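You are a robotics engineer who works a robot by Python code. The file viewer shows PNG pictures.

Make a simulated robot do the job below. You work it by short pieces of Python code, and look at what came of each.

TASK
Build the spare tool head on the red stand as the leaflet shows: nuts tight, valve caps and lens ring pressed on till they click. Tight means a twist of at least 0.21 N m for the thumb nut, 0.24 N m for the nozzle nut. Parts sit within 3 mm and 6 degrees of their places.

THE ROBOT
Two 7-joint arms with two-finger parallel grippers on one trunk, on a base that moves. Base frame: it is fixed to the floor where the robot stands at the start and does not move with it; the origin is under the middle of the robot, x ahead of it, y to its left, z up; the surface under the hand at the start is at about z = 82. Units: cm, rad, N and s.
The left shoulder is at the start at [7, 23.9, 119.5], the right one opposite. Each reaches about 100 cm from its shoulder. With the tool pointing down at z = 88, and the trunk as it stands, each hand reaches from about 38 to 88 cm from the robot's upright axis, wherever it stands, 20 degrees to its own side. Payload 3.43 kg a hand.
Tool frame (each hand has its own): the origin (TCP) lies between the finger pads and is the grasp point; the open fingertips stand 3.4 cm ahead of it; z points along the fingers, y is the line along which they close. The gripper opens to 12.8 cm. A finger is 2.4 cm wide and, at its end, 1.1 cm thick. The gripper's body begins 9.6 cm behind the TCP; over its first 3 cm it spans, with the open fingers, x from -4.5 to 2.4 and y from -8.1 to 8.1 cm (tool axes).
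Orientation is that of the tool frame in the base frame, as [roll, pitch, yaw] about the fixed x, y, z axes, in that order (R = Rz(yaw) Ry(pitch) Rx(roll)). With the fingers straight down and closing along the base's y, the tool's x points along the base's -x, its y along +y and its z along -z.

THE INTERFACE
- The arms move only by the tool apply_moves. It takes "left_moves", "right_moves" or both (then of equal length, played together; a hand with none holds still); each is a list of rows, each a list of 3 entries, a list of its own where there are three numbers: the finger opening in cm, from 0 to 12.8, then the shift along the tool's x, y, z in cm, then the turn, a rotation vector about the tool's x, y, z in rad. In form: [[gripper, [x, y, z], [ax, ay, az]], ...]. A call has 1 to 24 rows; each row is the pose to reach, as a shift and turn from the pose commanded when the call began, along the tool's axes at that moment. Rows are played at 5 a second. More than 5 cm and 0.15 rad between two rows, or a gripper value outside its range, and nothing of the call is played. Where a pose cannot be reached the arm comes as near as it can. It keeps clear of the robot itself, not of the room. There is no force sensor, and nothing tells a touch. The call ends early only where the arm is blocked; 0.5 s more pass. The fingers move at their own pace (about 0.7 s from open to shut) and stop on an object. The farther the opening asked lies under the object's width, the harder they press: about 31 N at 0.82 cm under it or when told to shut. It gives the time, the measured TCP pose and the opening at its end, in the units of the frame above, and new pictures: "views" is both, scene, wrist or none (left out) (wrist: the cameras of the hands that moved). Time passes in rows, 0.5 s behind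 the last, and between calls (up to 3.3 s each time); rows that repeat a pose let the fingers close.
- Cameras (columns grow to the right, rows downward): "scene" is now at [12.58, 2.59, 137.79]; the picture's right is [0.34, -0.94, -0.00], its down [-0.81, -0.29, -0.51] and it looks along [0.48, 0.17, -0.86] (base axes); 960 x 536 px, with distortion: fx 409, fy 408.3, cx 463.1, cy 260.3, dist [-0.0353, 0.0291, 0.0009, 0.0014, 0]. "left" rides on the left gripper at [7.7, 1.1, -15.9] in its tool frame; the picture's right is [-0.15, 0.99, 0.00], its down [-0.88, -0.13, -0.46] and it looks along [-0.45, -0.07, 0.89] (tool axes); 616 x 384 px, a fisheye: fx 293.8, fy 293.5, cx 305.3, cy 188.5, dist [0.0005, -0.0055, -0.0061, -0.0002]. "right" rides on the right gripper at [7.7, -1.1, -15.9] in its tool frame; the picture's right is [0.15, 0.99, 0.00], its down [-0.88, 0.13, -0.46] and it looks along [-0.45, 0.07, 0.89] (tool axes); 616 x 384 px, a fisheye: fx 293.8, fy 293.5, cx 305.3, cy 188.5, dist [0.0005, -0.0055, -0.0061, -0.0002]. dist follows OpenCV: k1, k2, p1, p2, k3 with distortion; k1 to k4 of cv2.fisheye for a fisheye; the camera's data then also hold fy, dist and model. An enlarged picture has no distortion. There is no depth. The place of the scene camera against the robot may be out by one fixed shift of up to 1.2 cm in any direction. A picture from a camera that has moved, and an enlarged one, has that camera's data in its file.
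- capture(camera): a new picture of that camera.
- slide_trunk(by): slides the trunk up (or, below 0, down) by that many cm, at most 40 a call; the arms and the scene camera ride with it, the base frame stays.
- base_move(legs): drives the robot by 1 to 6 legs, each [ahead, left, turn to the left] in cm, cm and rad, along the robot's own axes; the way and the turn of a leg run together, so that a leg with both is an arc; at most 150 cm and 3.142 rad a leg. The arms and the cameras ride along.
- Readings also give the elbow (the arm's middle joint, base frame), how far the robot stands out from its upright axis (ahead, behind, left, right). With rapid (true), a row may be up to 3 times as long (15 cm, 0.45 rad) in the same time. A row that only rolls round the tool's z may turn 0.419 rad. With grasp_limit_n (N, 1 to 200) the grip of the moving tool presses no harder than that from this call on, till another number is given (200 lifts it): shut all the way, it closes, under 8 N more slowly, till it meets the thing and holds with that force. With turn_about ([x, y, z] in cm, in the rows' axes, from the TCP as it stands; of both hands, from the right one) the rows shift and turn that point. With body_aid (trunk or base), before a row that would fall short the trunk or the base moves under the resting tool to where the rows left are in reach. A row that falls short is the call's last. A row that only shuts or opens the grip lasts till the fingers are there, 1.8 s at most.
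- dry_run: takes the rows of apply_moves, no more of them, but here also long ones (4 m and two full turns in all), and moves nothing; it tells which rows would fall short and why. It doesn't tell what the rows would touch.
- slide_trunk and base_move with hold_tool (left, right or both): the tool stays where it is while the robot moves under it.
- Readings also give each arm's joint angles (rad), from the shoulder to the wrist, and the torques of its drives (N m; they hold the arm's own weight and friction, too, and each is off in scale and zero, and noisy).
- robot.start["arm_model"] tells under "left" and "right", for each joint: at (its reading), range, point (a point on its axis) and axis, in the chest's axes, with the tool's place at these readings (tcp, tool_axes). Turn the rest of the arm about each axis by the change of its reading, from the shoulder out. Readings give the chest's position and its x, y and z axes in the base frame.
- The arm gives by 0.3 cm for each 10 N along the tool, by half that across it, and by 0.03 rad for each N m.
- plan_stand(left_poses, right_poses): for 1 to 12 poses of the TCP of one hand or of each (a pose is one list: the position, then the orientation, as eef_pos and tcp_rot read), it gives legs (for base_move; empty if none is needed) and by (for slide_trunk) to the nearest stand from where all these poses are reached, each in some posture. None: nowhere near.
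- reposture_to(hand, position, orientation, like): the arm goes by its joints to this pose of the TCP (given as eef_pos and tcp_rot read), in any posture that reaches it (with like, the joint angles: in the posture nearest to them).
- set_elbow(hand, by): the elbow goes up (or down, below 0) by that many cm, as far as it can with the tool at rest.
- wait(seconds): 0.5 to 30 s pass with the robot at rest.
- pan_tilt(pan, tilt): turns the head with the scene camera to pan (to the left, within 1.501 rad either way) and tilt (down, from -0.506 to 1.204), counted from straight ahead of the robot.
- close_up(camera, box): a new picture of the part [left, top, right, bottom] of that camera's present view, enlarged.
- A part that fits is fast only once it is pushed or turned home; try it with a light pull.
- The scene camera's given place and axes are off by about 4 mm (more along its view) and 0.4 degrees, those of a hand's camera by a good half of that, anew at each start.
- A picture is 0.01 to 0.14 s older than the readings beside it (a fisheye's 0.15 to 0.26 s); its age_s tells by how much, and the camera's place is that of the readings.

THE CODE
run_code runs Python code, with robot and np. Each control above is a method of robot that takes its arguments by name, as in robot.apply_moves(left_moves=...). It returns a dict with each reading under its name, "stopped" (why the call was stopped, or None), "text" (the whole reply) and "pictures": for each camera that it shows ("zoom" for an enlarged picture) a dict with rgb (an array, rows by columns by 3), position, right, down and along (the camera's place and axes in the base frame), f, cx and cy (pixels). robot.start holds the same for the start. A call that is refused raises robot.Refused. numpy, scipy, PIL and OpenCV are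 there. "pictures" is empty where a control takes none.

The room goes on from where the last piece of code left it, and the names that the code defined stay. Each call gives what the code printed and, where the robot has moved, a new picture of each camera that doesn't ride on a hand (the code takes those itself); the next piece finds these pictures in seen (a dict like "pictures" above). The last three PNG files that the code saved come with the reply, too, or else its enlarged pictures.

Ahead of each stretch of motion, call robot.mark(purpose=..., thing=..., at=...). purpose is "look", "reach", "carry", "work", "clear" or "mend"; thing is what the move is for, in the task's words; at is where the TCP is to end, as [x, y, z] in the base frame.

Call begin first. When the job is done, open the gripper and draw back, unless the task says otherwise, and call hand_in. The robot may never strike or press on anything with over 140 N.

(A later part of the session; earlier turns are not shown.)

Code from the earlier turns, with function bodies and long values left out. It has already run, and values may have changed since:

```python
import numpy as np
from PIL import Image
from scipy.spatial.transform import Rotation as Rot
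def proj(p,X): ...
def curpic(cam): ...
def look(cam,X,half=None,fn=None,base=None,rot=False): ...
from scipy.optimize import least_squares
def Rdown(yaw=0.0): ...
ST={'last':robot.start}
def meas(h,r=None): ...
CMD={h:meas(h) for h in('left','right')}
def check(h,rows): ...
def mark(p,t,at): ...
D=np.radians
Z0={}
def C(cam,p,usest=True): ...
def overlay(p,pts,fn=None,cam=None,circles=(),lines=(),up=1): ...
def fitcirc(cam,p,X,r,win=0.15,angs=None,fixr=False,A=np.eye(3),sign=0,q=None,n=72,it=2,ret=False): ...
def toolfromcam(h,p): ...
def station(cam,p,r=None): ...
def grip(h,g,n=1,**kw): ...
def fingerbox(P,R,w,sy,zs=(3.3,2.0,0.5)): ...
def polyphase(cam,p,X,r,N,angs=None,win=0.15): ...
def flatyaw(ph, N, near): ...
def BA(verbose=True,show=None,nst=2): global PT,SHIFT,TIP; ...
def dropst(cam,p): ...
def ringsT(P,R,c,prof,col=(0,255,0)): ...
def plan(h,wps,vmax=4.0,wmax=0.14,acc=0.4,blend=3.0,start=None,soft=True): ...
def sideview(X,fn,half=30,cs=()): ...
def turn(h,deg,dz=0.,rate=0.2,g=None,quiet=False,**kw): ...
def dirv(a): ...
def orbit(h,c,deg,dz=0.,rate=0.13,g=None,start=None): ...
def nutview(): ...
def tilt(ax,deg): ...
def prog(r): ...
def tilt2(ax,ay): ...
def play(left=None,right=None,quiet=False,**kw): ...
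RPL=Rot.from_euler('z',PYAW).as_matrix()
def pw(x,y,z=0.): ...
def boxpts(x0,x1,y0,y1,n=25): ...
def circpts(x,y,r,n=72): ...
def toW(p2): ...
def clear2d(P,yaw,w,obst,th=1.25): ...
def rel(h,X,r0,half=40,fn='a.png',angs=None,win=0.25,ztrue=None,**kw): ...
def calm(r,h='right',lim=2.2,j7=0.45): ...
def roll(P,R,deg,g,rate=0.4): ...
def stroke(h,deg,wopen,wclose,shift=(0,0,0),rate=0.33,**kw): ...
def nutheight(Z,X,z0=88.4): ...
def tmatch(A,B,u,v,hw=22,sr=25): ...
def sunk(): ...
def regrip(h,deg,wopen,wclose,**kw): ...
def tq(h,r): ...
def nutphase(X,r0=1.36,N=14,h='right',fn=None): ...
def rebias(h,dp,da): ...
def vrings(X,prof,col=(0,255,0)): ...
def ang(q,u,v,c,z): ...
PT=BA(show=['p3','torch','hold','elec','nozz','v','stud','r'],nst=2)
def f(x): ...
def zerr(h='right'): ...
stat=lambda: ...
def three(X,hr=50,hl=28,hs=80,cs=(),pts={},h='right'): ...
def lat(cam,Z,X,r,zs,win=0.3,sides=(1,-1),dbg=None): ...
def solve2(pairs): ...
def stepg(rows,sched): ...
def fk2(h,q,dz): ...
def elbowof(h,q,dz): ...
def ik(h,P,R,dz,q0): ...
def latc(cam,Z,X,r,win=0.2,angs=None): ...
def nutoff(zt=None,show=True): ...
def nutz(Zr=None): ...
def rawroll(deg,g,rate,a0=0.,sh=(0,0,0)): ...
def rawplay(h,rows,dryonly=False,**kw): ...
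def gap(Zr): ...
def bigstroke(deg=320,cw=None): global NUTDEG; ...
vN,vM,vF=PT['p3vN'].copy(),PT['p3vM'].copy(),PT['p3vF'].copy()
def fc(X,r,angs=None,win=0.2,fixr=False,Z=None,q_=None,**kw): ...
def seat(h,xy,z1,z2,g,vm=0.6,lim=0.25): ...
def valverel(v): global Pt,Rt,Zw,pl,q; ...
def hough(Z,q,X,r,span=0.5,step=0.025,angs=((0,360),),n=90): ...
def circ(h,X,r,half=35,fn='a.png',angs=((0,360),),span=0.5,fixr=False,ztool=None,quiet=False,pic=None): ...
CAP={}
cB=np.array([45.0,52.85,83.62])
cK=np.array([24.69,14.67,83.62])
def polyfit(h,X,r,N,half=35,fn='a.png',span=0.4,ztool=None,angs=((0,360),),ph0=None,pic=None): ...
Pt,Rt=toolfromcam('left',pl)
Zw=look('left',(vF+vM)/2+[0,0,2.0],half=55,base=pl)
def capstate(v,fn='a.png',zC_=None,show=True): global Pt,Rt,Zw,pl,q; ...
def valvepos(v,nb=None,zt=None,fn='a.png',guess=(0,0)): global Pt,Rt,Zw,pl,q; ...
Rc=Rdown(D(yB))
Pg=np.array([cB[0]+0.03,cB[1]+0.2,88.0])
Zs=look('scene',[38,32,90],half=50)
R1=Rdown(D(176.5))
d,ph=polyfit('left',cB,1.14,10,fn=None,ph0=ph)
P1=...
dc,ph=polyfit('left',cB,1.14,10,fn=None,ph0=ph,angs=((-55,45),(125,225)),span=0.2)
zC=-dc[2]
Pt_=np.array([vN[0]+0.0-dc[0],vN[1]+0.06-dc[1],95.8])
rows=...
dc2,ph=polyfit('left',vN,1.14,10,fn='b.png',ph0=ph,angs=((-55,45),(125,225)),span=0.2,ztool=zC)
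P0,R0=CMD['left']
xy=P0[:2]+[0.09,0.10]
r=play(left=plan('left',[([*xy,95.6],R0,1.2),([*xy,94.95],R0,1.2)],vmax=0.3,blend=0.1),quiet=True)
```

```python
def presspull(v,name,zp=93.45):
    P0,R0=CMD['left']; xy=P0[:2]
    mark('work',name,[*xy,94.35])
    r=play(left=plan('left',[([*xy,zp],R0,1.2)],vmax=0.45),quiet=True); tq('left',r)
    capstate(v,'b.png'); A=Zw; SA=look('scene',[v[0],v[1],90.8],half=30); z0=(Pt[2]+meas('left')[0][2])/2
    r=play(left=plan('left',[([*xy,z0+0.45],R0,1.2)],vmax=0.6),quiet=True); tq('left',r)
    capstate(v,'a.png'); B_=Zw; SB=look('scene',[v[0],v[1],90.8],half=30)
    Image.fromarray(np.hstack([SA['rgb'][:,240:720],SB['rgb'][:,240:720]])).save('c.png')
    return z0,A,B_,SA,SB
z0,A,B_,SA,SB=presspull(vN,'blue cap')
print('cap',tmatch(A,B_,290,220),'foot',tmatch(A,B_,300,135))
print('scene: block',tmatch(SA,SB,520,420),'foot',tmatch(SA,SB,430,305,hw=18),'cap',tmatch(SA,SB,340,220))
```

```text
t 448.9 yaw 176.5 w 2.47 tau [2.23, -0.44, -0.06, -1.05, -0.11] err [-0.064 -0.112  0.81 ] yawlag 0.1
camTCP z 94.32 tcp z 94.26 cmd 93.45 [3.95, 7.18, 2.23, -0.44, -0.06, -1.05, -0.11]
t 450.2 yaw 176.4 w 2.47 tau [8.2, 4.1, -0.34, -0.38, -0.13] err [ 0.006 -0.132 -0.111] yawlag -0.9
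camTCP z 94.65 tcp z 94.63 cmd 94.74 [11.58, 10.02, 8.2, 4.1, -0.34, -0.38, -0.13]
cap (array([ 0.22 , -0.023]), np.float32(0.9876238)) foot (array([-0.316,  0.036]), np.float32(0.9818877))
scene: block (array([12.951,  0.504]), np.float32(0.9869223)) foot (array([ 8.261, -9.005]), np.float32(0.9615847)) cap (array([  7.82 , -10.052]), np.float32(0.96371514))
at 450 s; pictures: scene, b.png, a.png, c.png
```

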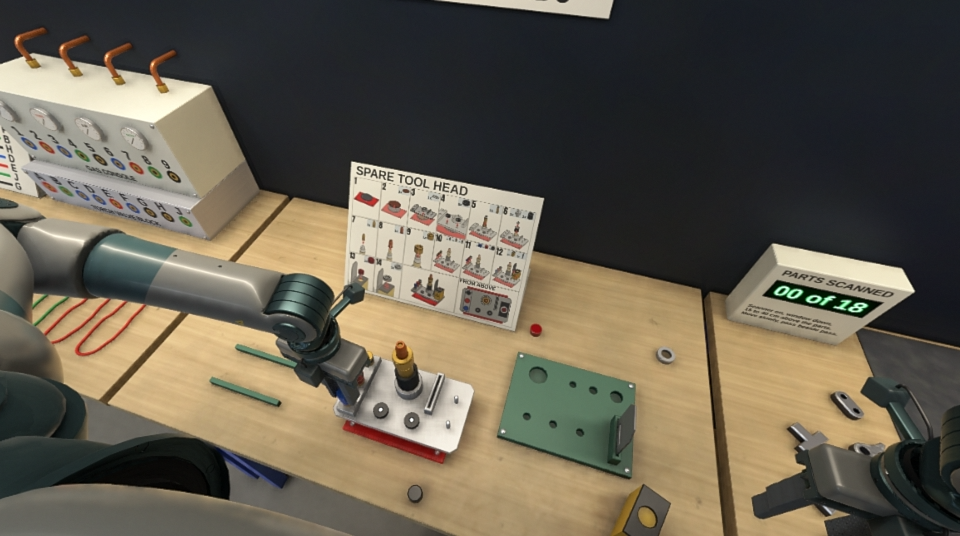

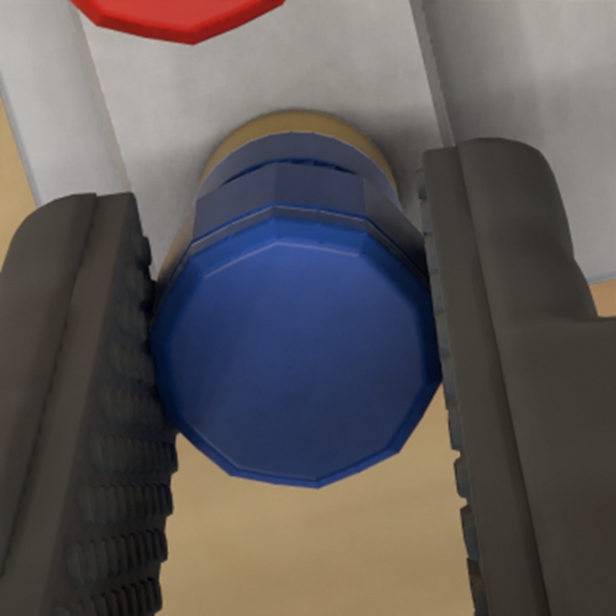

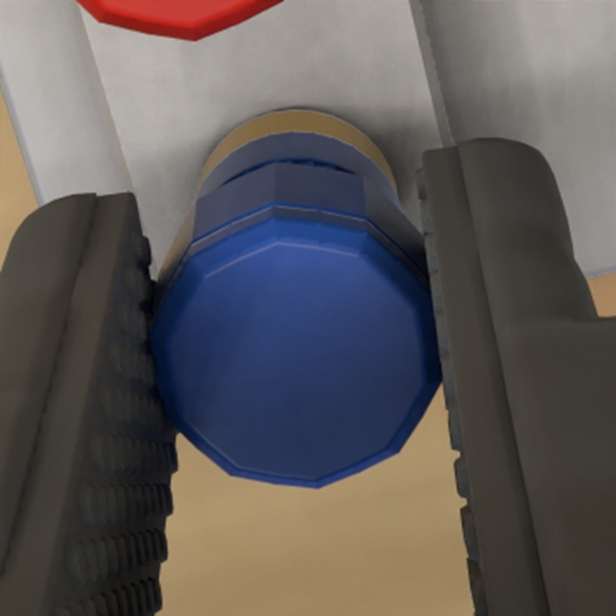

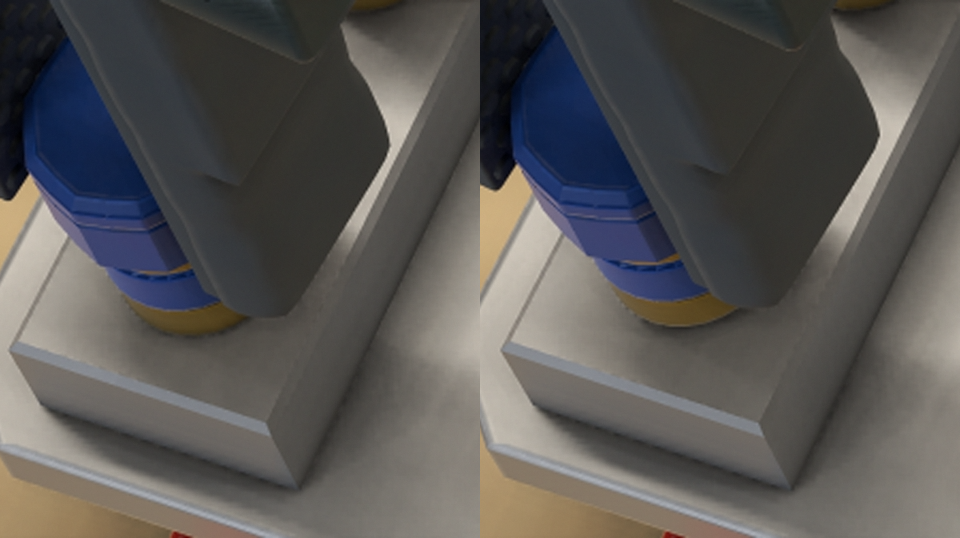

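```python
P0,R0=CMD['left']; xy=P0[:2]
r=play(left=plan('left',[([*xy,z0-0.2],R0,1.2)],vmax=0.6),quiet=True); tq('left',r)
Zc=look('scene',cK,half=30)
phK=polyphase('scene',Zc,CAP['K'][1]-[0,0,0.12],1.27,10,angs=[(-50,140)],win=0.12); print(phK)
yK=flatyaw(phK[0],10,178); print(yK); Rc=Rdown(D(yK))
P0,R0=CMD['left']
Pg=np.array([cK[0]+0.03,cK[1]+0.15,88.0])
rows=plan('left',[(P0+[-4.8,0,0.7],R0,4.2),([Pg[0]+0.3,Pg[1]+1.5,90.5],Rc,4.2),(Pg,Rc,4.2)],blend=2.0,acc=0.3)
for r_ in rows: print(np.round(r_[0],1))
print(check('left',rows))
```

```text
t 451.3 yaw 176.4 w 2.47 tau [7.09, 2.14, -0.48, -0.42, -0.14] err [-0.064 -0.082  0.279] yawlag -0.9
(np.float64(5.908003952468059), np.float64(0.017963096964648963), np.float64(1.2671476434017412))
185.90800395246805
[32.6 31.3 94.2]
[30.5 31.3 94.5]
[28.3 29.4 94.3]
[27.5 26.2 93.3]
[26.7 22.9 92.4]
[25.9 19.6 91.5]
[25.1 16.5 90.3]
[24.8 15.3 88.8]
[24.7 14.9 88.2]
[24.7 14.8 88. ]
[24.7 14.8 88. ]
every row is in reach
at 451 s; pictures: scene, 1153_zoom.png
```

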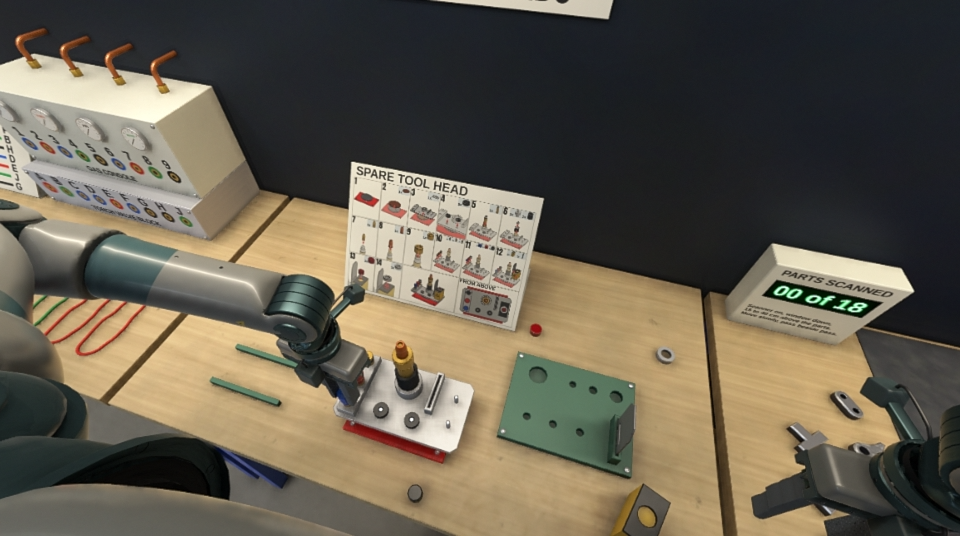

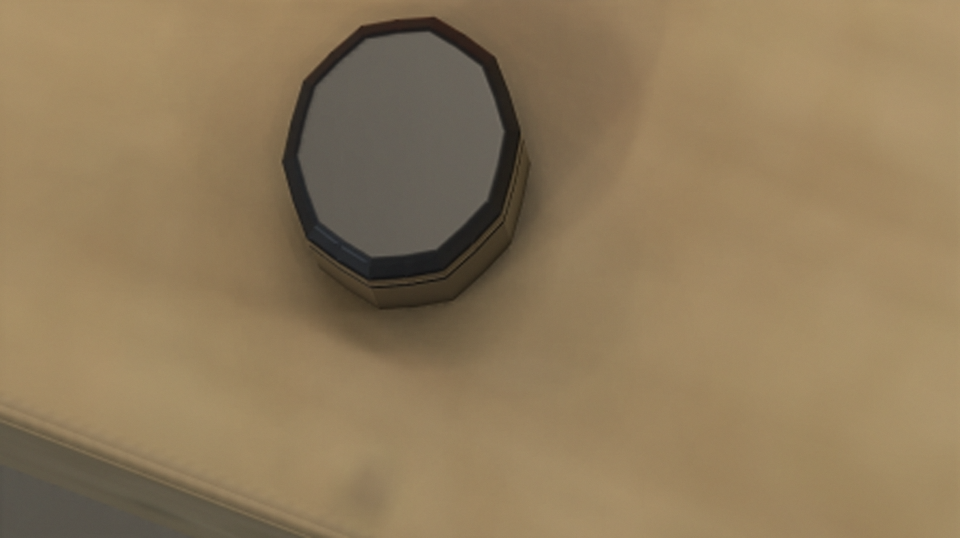

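```python
mark('clear','blue cap',P0+[-4.8,0,0.7])
play(left=[(P0,R0,4.2)],quiet=True)
mark('reach','black cap',[Pg[0],Pg[1],85.65])
r=play(left=rows)
d,ph=polyfit('left',cK,1.14,10,fn='a.png'); print(flatyaw(ph,10,180))
Zs=look('scene',[38,32,90],half=50); Image.fromarray(Zs['rgb']).save('c.png')
```

```text
left t 455.1 pos [24.83 14.82 87.93] yaw -174.0 err [ 0.11  0.   -0.07] aerr(mrad) [3.263 3.355 0.88 ] w 4.2 
   q [0.661, 0.682, -1.724, 2.374, -2.583, 1.606, 1.838] tau [9.28, 6.14, 5.22, 7.07, 0.02, -0.26, -0.16] elbow [28.38, 48.48, 113.07] chest [0.41, -0.11, 141.5]
poly-TCP [-0.02 -0.03 -4.36] phase 8.0 r 1.140 score 1.47
188.0
at 455 s; pictures: scene, a.png, c.png
```

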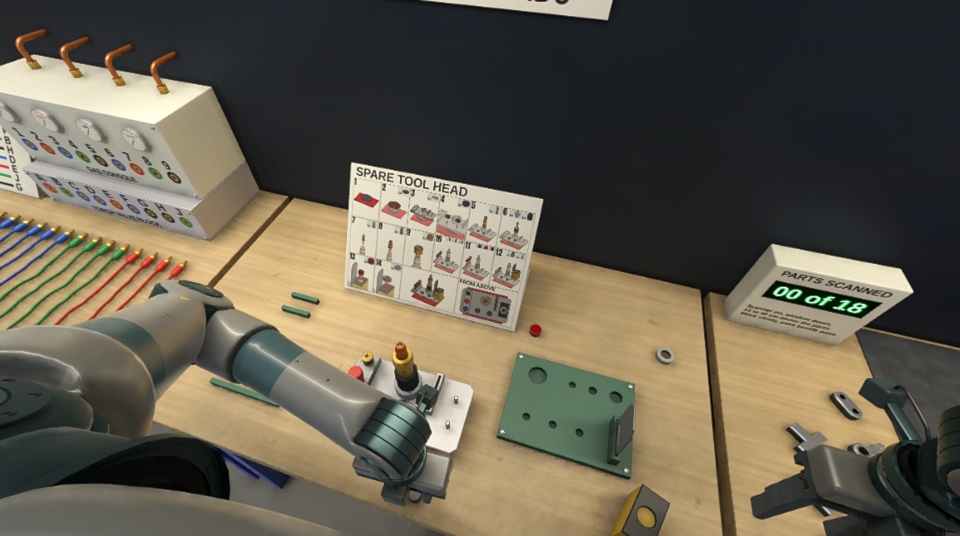

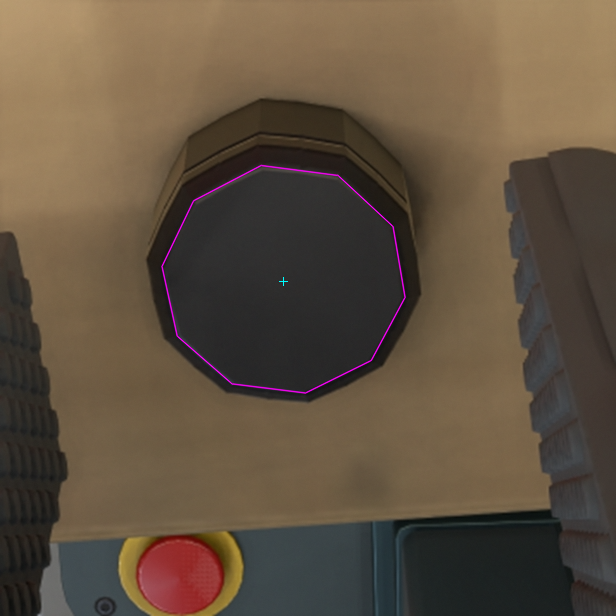

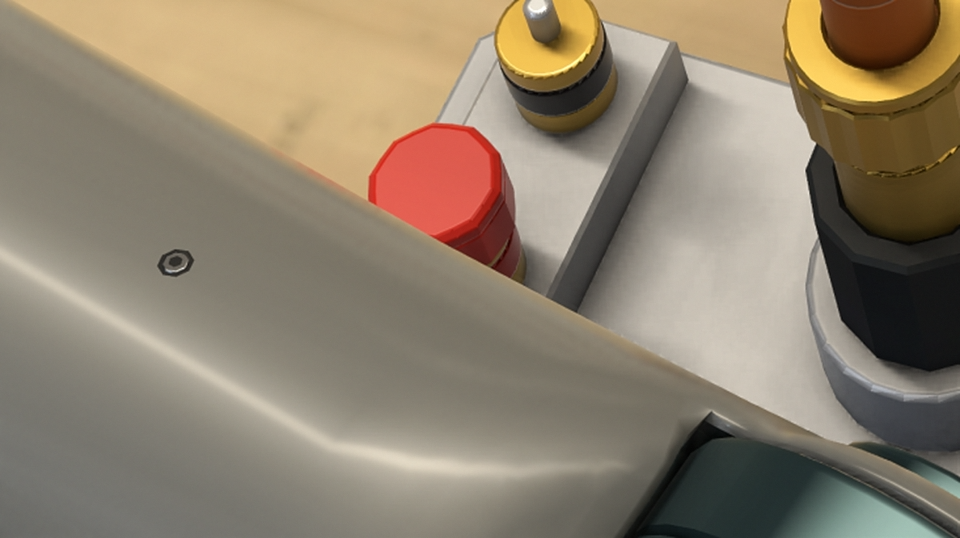

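```python
P0,R0=CMD['left']; P1=np.array([P0[0]-0.02,P0[1]-0.03,85.65]); R1=Rdown(D(187.5))
r=play(left=plan('left',[(P1,R1,4.2)],vmax=1.3),quiet=True); tq('left',r)
d,ph=polyfit('left',cK,1.14,10,fn=None,ph0=ph)
if np.linalg.norm(d[:2])>0.15:
    P1=P1+[d[0]*0.8,d[1]*0.8,0]; rows=[(P1,R1,4.2),(P1,R1,1.2)]
else: rows=[(P1,R1,1.2)]
r=play(left=rows,quiet=True,grasp_limit_n=40); tq('left',r)
assert 2.3<r['left_width']<2.7
dc,ph=polyfit('left',cK,1.14,10,fn='b.png',ph0=ph,angs=((-45,55),(135,235)),span=0.2); zC=-dc[2]
P0,R0=CMD['left']; R2=Rdown(D(182))
Pt_=np.array([vF[0]+0.06-dc[0],vF[1]+0.12-dc[1],95.85])
rows=plan('left',[(P0+[0,0,3.5],R0,1.2),([27.5,30,93.5],R0,1.2),([31,35.5,97.3],R2,1.2),([Pt_[0],Pt_[1],97.6],R2,1.2),(Pt_,R2,1.2)],blend=3,acc=0.3)
for r_ in rows: print(np.round(r_[0],1),round(np.hypot(*(r_[0][:2]-vN[:2])),1))
print(check('left',rows))
```

```text
t 456.2 yaw -172.5 w 4.2 tau [5.19, 6.36, 0.04, -0.17, -0.1] err [-0.   -0.03 -0.04] yawlag 0.1
poly-TCP [ 0.12  -0.11  -2.021] phase 8.0 r 1.140 score 1.52
t 456.9 yaw -172.4 w 2.47 tau [5.17, 6.92, 0.21, -0.1, -0.06] err [-0.056  0.028 -0.06 ] yawlag 1.1
poly-TCP [-0.03   0.01  -1.984] phase 7.0 r 1.155 score 1.47
[24.8 14.7 86.7] 18.6
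[24.9 15.1 88.8] 18.2
[25.4 18.  90.1] 15.4
[26.  21.5 91.1] 12.2
[26.6 24.9 92.1] 9.2
[27.3 28.4 93.1] 6.7
[28.5 31.5 94.5] 4.9
[30.2 34.1 96.3] 4.3
[33.5 34.6 97.4] 3.4
[36.9 33.4 97.5] 4.2
[40.3 32.2 97.6] 7.0
[41.8 31.6 96.8] 8.5
[41.8 31.6 96. ] 8.5
[41.8 31.6 95.9] 8.5
[41.8 31.6 95.8] 8.5
every row is in reach
at 457 s; pictures: scene, b.png
```

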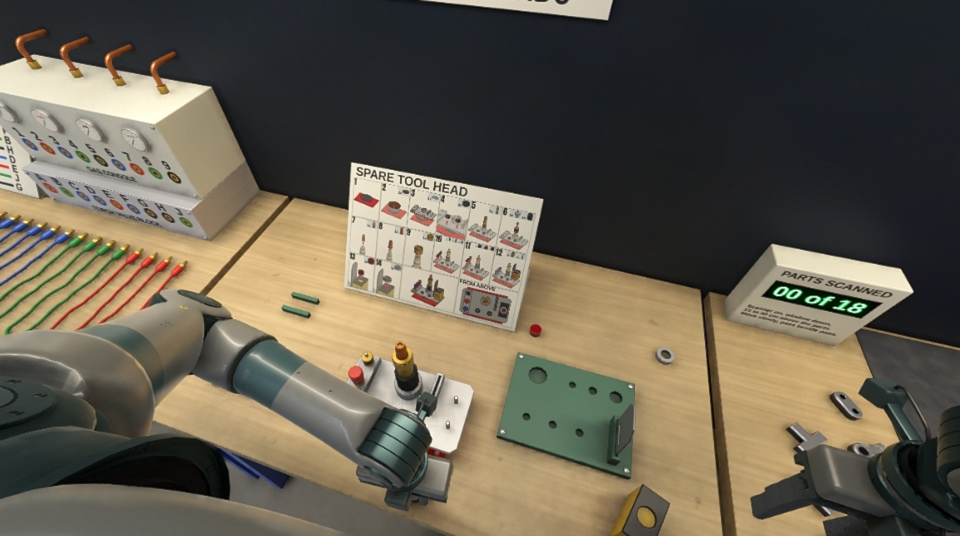

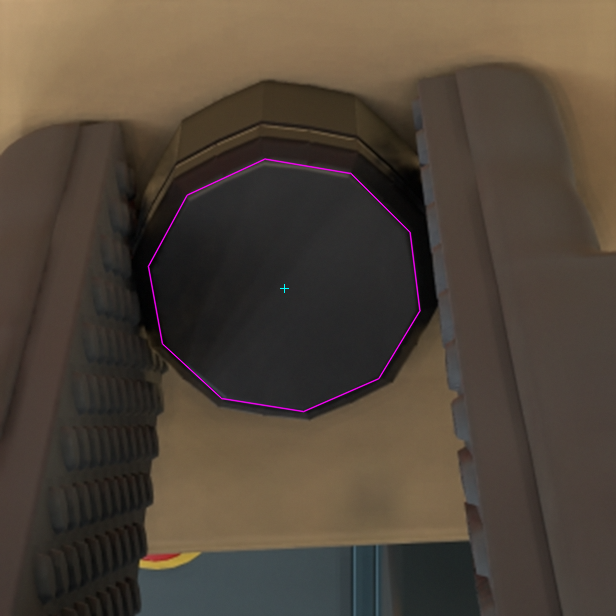

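```python
mark('carry','black cap',[Pt_[0],Pt_[1],94.4])
r=play(left=rows)
dv=valvepos(vF)
dc2,ph=polyfit('left',vF,1.14,10,fn='b.png',ph0=(ph-5.5)%36,angs=((-50,50),(130,230)),span=0.12,ztool=zC)
```

```text
left t 460.1 pos [41.74 31.46 95.77] yaw -177.9 err [-0.097 -0.159 -0.08 ] aerr(mrad) [-2.411 -5.09   2.087] w 2.47 
   q [1.011, 1.087, -1.574, 2.201, -2.093, 1.326, 1.216] tau [12.87, 8.31, 8.34, 3.19, 0.05, -0.29, -0.15] elbow [26.63, 59.96, 129.09] chest [0.4, -0.05, 141.3]
centre-TCP [ 0.13  -0.015 -7.375] r 1.050 e 0.002
poly-TCP [-0.03   0.015 -1.984] phase 1.5 r 1.140 score 1.61
at 460 s; pictures: scene, a.png, b.png
```

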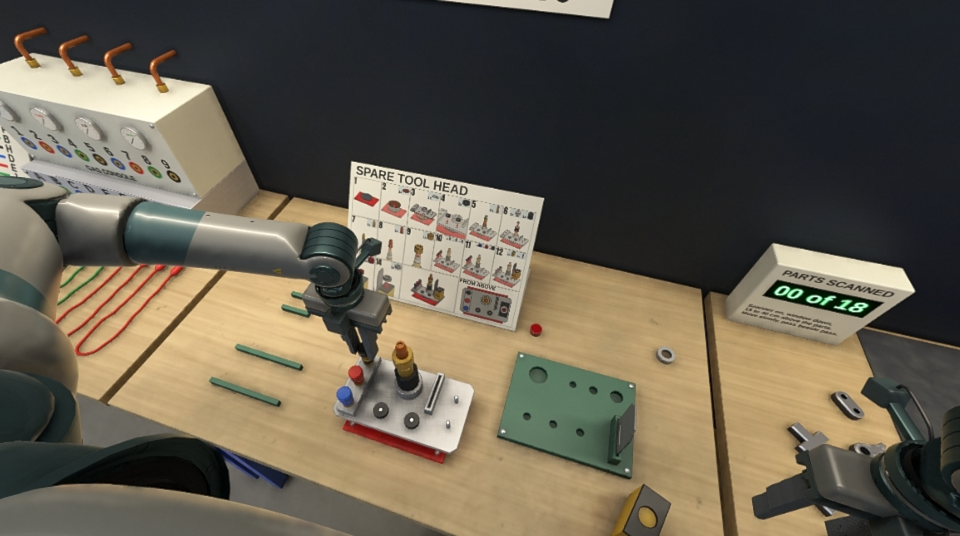

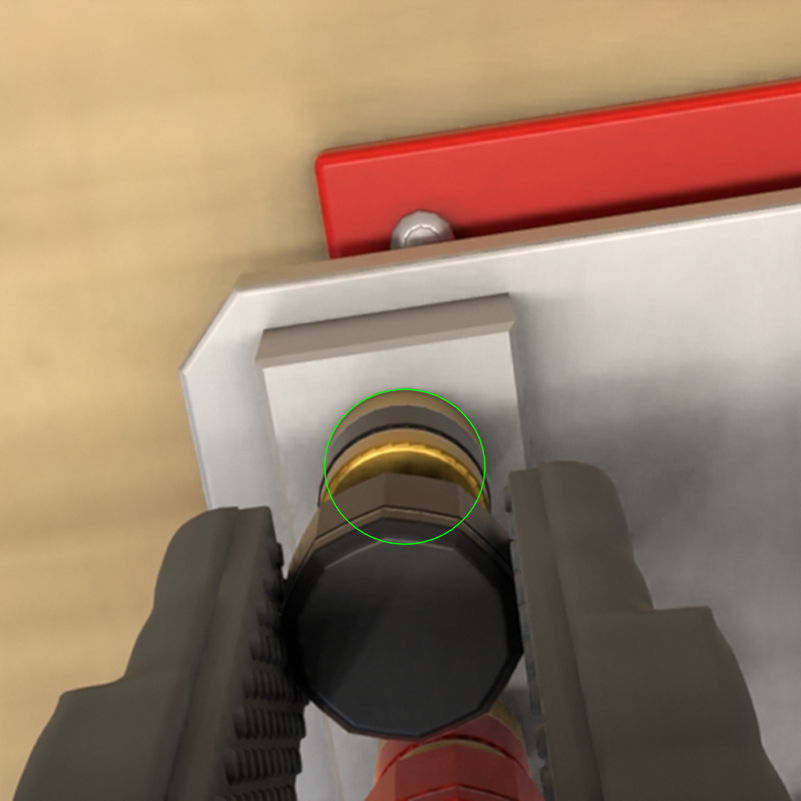

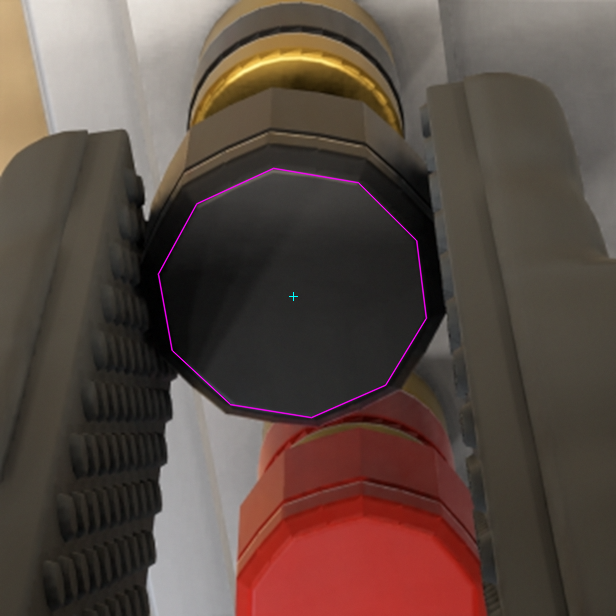

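```python
P0,R0=CMD['left']; xy=P0[:2]+[0.15,-0.03]
r=play(left=plan('left',[([*xy,95.62],R0,1.2),([*xy,94.95],R0,1.2)],vmax=0.3,blend=0.1),quiet=True); tq('left',r)
dv=valvepos(vF)
if zerr('left')<0.2 and r['left_joint torques'][2]>7.3:
    z0,A,B_,SA,SB=presspull(vF,'black cap',93.5)
    print('cap',tmatch(A,B_,290,210),'foot',tmatch(A,B_,300,125))
    print('scene: block',tmatch(SA,SB,560,420),'foot',tmatch(SA,SB,430,315,hw=18),'cap',tmatch(SA,SB,340,220))
```

```text
t 461.5 yaw -177.9 w 2.47 tau [8.48, 3.57, 0.01, -0.24, -0.17] err [ 0.053 -0.129  0.02 ] yawlag 2.1
centre-TCP [-0.158 -0.002 -6.518] r 1.050 e 0.003
t 463.1 yaw -177.9 w 2.47 tau [4.43, -0.68, -0.53, -1.36, -0.12] err [-0.067 -0.049  0.84 ] yawlag 1.1
camTCP z 94.34 tcp z 94.34 cmd 93.50 [7.79, 5.41, 4.43, -0.68, -0.53, -1.36, -0.12]
t 464.4 yaw -177.9 w 2.47 tau [10.31, 3.41, -0.39, -0.43, -0.14] err [-0.207 -0.059 -0.081] yawlag 1.1
camTCP z 94.78 tcp z 94.71 cmd 94.79 [15.58, 9.11, 10.31, 3.41, -0.39, -0.43, -0.14]
cap (array([0.057, 0.027]), np.float32(0.99526733)) foot (array([0.261, 0.035]), np.float32(0.97116876))
scene: block (array([-6.258, -0.128]), np.float32(0.9602288)) foot (array([ -9.383, -11.616]), np.float32(0.9848005)) cap (array([-10.779, -13.186]), np.float32(0.9844508))
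at 464 s; pictures: scene, b.png, a.png, c.png
```

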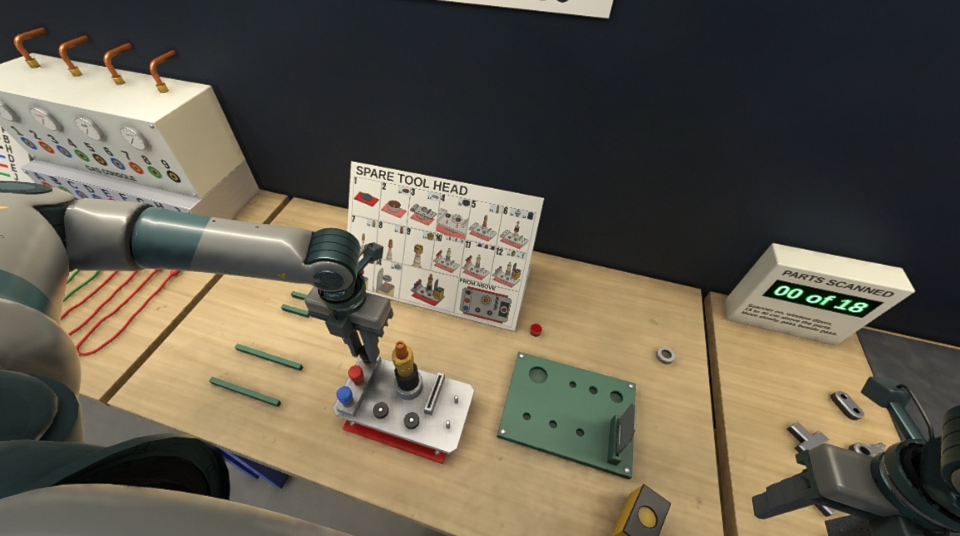

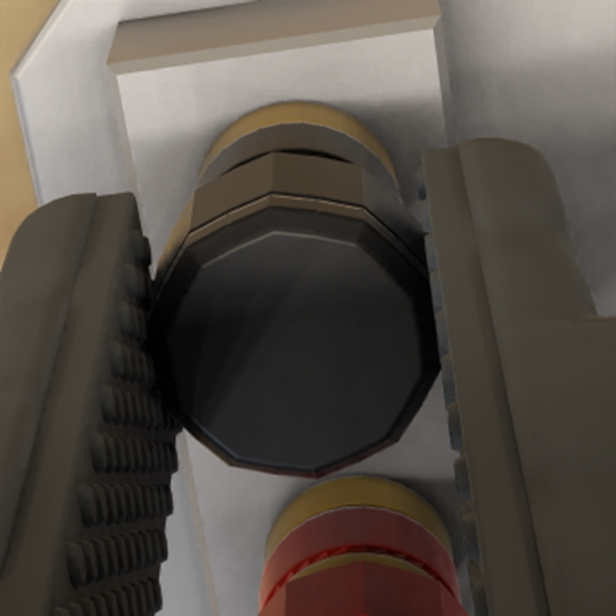

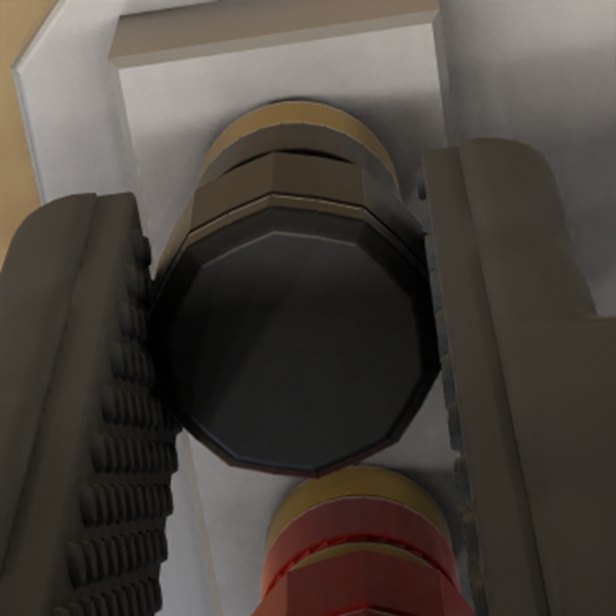

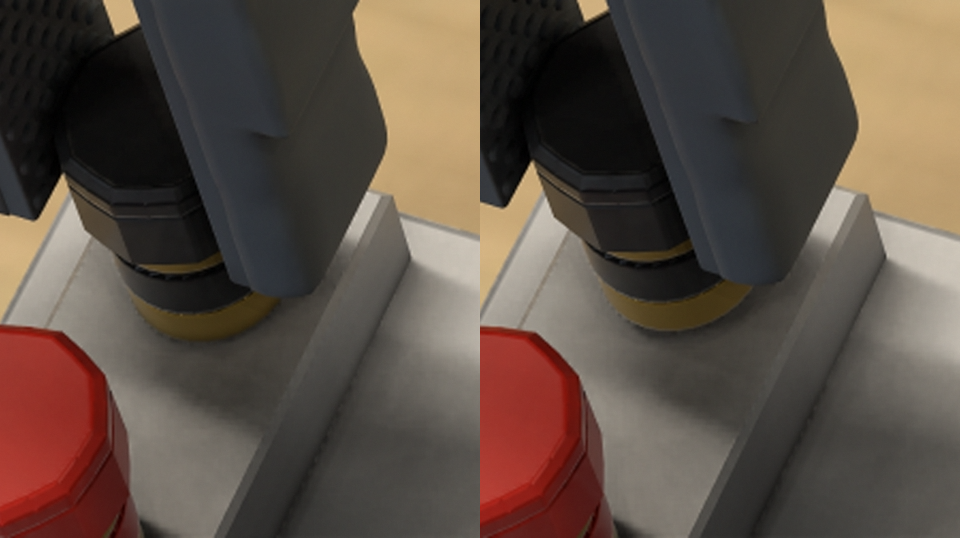

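```python
P0,R0=CMD['left']; xy=P0[:2]
r=play(left=plan('left',[([*xy,z0-0.2],R0,1.2)],vmax=0.6),quiet=True); tq('left',r)
pr=curpic('right'); station('right',pr,ST['last']); Image.fromarray(pr['rgb']).save('c.png')
ZLr=look('right',[32.5,-21,85.5],half=55,base=pr); Image.fromarray(ZLr['rgb']).save('a.png')
Image.fromarray(Z0['laser','scene']['rgb']).save('b.png')
```

```text
t 465.5 yaw -177.9 w 2.47 tau [9.12, 1.25, -0.86, -0.73, -0.14] err [-0.147 -0.089  0.239] yawlag 1.1
at 466 s; pictures: scene, c.png, a.png, b.png
```

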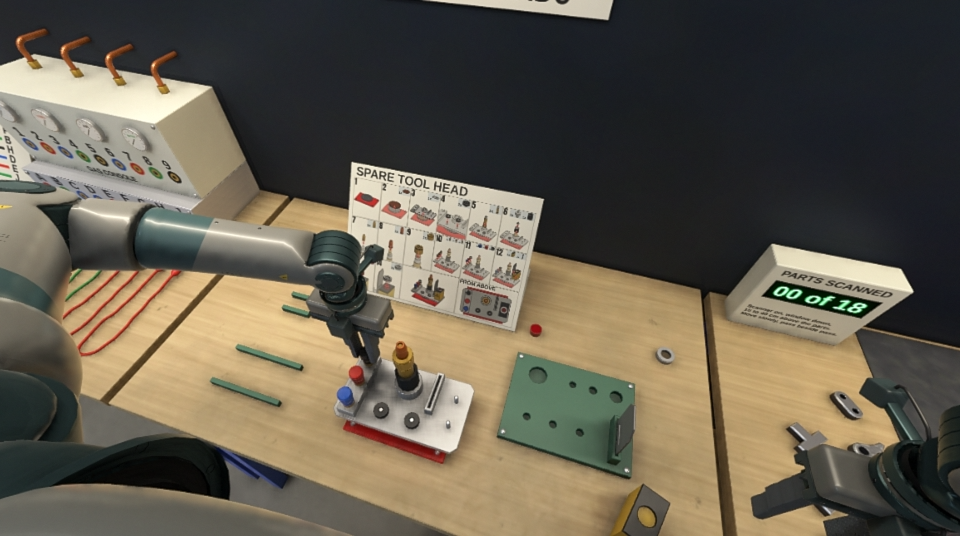

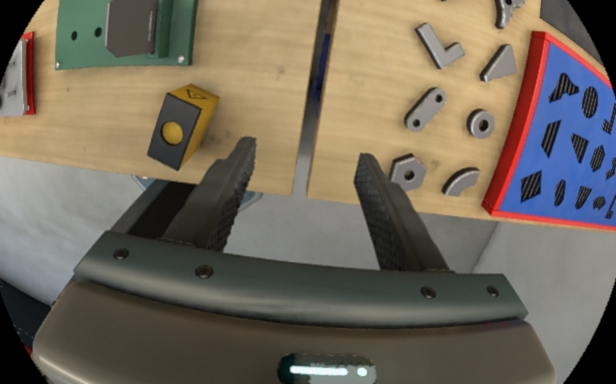

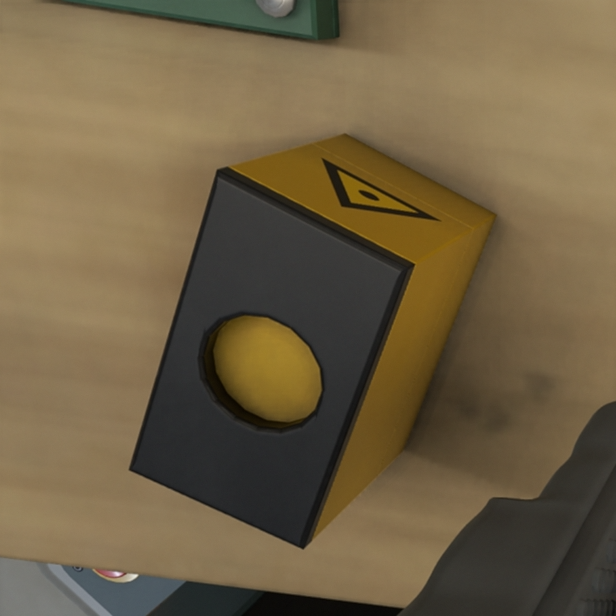

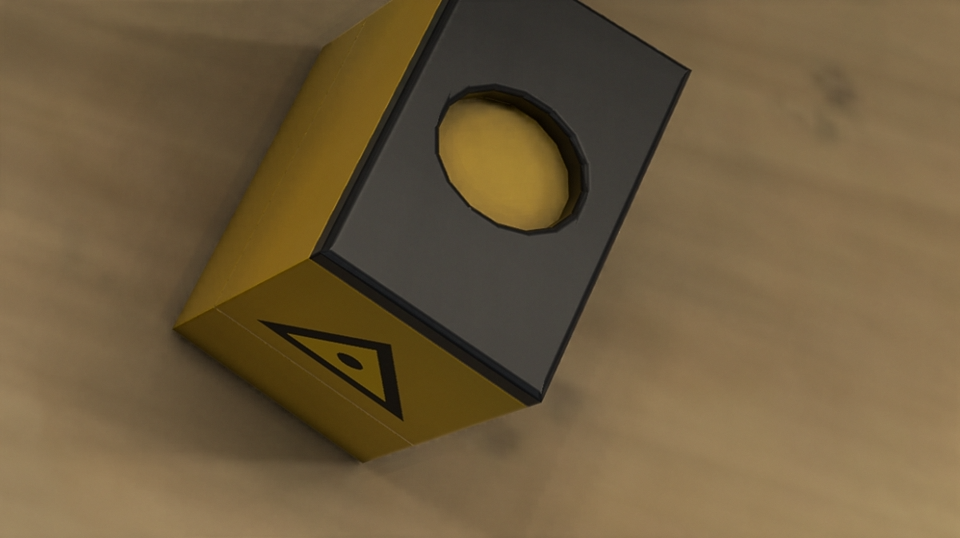

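```python
qr=C('right',ZLr); qs=C('scene',Z0['laser','scene'])
ob=[(qr,(1,1,1),218,169),(qr,(1,-1,1),413,265),(qr,(-1,-1,1),304,548),(qr,(-1,1,1),130,469),(qr,(1,1,0),346,134),(qr,(1,-1,0),497,216),(qr,(-1,-1,0),408,448),
    (qs,(-1,-1,1),543,401),(qs,(1,-1,1),691,71),(qs,(-1,1,0),173,328),(qs,(-1,-1,0),364,462),(qs,(1,1,0),323,46)]
def boxc(x,c): return np.array([x[0],x[1],82.0])+Rot.from_euler('z',x[2]).as_matrix()@np.array([c[0]*x[3]/2,c[1]*x[4]/2,c[2]*x[5]])
def rs(x): return np.concatenate([proj(q_,boxc(x,c)+(x[6:9] if q_ is qr else 0))[0]-[u,v] for q_,c,u,v in ob]+[x[6:9]/0.1])
so=least_squares(rs,[32.5,-21,-0.35,7,4.4,6.5,0,0,0]); x=so.x; print(np.round(x,3),np.degrees(x[2]),np.round(so.fun,1))
LB=x[:6].copy()
Xh=np.array([x[0],x[1],82+x[5]+0.07])
print(fitcirc('right',ZLr,Xh+x[6:9],1.3,win=0.15),fitcirc('scene',Z0['laser','scene'],Xh,1.3,win=0.15))
print(PT['p3pF'],pw(1.2,-9.4,2.1),pw(6.0,-9.4,2.1),np.degrees(np.arctan2(RPL[1,0],RPL[0,0])))
Zp=look('scene',[38.3,13,88],half=40); overlay(Zp,{'F':PT['p3pF'],'N':pw(1.2,-9.4,2.1)},'a.png','scene')
```

```text
[ 32.643 -20.605  -0.324   7.973   4.417   7.422  -0.06    0.057   0.175] -18.570565518023304 [ 0.5 -0.2 -2.8  2.5  2.3 -0.7  1.2 -1.1  0.3 -1.1  1.4 -2.  -3.   2.1  0.3  0.3  0.9 -0.6 -0.4 -0.  -0.2 -0.3 -0.9  0.6 -0.6  0.6  1.8]
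(array([ 32.657, -20.625,  89.668]), np.float64(1.2337697904147453), 0.027035946220349008) (array([ 32.675, -20.623,  89.492]), np.float64(1.4318464654247092), 0.01154909552418695)
[40.716 13.079 88.766] [35.897 12.858 88.72 ] [40.694 13.025 88.72 ] 2.0
at 466 s; pictures: a.png
```

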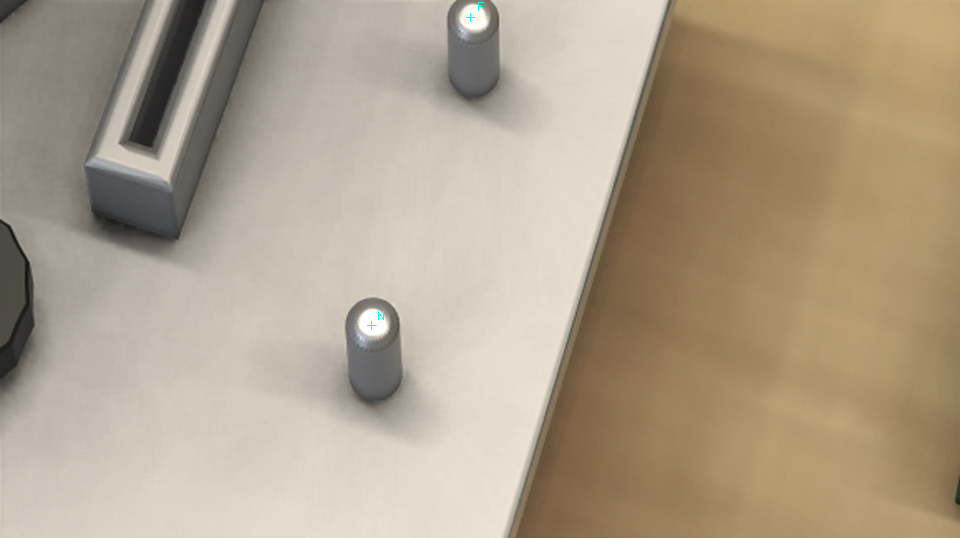

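```python
P0,R0=CMD['left']
mark('clear','black cap',[42,47,102])
play(left=[(P0,R0,4.4)],quiet=True)
rowsL=plan('left',[(P0+[0,0,5.0],R0,4.4),([42,47,102],R0,4.4)],blend=2.0,acc=0.3)
RL=Rdown(D(161.4)); Pg=np.array([LB[0]+0.05,LB[1]-0.1,94.0])
rowsR=plan('right',[([Pg[0]+0.3,Pg[1]-1.5,97.5],RL,6.4),(Pg,RL,6.4)],blend=2.5,acc=0.3)
rowsR=stepg(rowsR,[(0,6.4)])
t=check('right',rowsR); print(t); assert 'every row' in t
mark('reach','laser',[Pg[0],Pg[1],89.55])
r=play(left=rowsL,right=rowsR)
pr=curpic('right'); station('right',pr,r); Pt,Rt=toolfromcam('right',pr)
ZLr=look('right',[LB[0],LB[1],88],half=75,base=pr); q=C('right',ZLr,usest=False)
def boxlines(x,dz=0.):
    L=[[boxc(x,c)+[0,0,dz] for c in [(1,1,z),(1,-1,z),(-1,-1,z),(-1,1,z),(1,1,z)]] for z in(0,1)]
    return [np.array(l) for l in L]
overlay(q,{},'a.png',None,lines=boxlines(LB),up=1.5); print(Pt)
Zs=look('scene',[38,31,90],half=50); Image.fromarray(Zs['rgb']).save('c.png')
```

```text
every row is in reach
left t 469.3 pos [ 42.08  46.79 102.06] yaw -177.9 err [ 0.08 -0.21  0.06] aerr(mrad) [-1.412 -5.054  2.089] w 4.38 
   q [1.084, 1.41, -1.506, 2.101, -1.862, 1.25, 0.771] tau [8.92, 9.65, 9.24, 2.0, 0.06, -0.29, -0.08] elbow [16.11, 65.59, 136.96] chest [0.43, 0.12, 141.59]
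right t 469.3 pos [ 32.65 -20.65  93.9 ] yaw 161.3 err [-0.043  0.055 -0.1  ] aerr(mrad) [-1.039 -4.927 -2.367] w 6.43 
   q [1.004, 0.843, -1.812, 2.396, -2.33, 1.435, 1.983] tau [13.19, 2.49, 0.4, 4.59, -0.1, 0.15, -0.15] elbow [32.37, -53.75, 124.17] chest [0.43, 0.12, 141.59]
[ 32.437 -20.627  93.891]
at 469 s; pictures: scene, a.png, c.png
```

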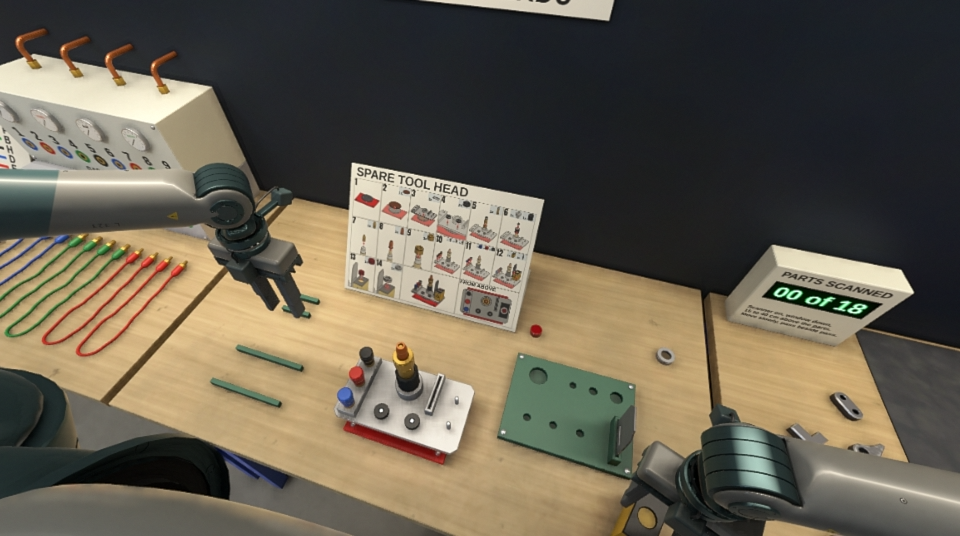

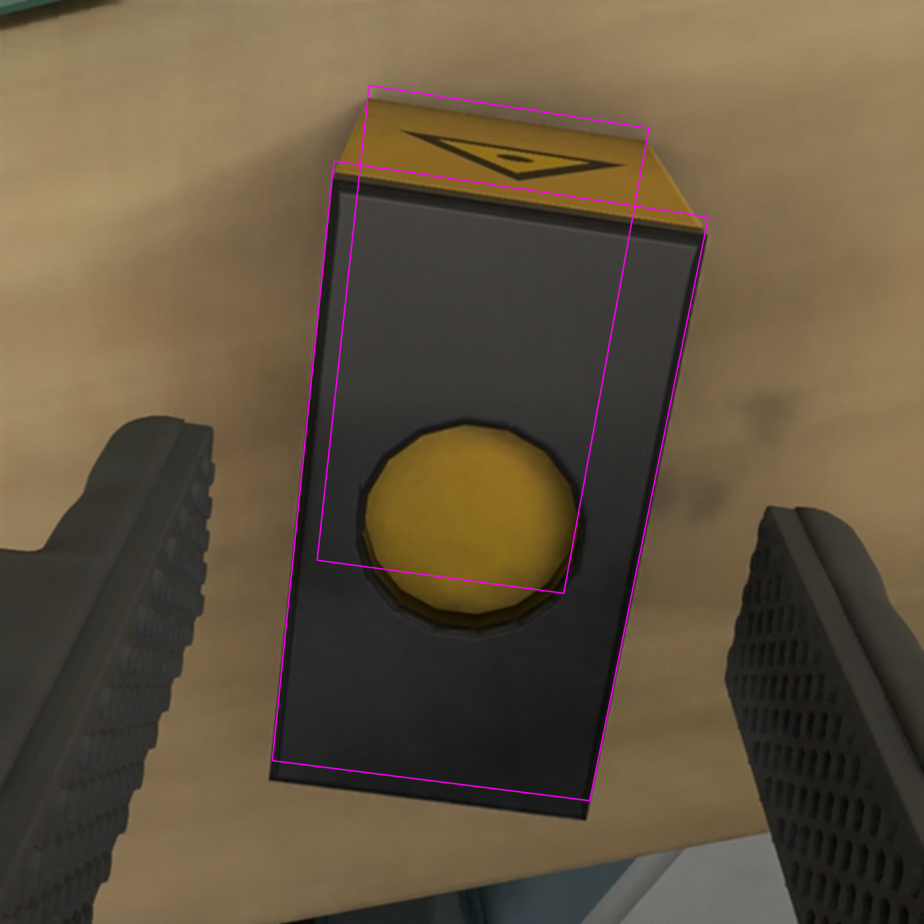

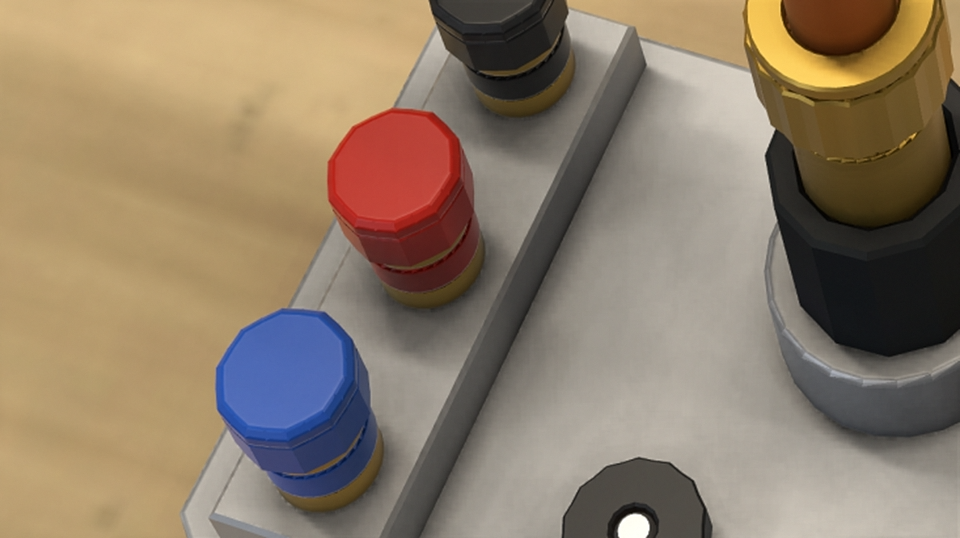

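```python
P0,R0=CMD['right']; P1=np.array([P0[0],P0[1]+0.05,89.6])
r=play(right=plan('right',[(P1,R0,6.4)],vmax=1.8),quiet=True); tq('right',r)
r=grip('right',3.0,quiet=True,grasp_limit_n=40); tq('right',r)
pr=curpic('right'); station('right',pr,r); Pt,Rt=toolfromcam('right',pr)
ZLr=look('right',Pt+[0.8,0,-1],half=95,base=pr); q=C('right',ZLr,usest=False)
overlay(q,{},'a.png',None,up=1.5); print(Pt)
```

```text
t 470.8 yaw 161.3 w 6.43 tau [0.51, 4.84, -0.15, 0.14, -0.07] err [-0.083  0.025 -0.05 ] yawlag -1.4
t 471.6 yaw 161.3 w 4.4 tau [0.48, 4.63, 0.19, 0.12, -0.18] err [-0.083  0.055 -0.01 ] yawlag -1.4
[ 32.512 -20.538  89.613]
at 472 s; pictures: scene, a.png
```

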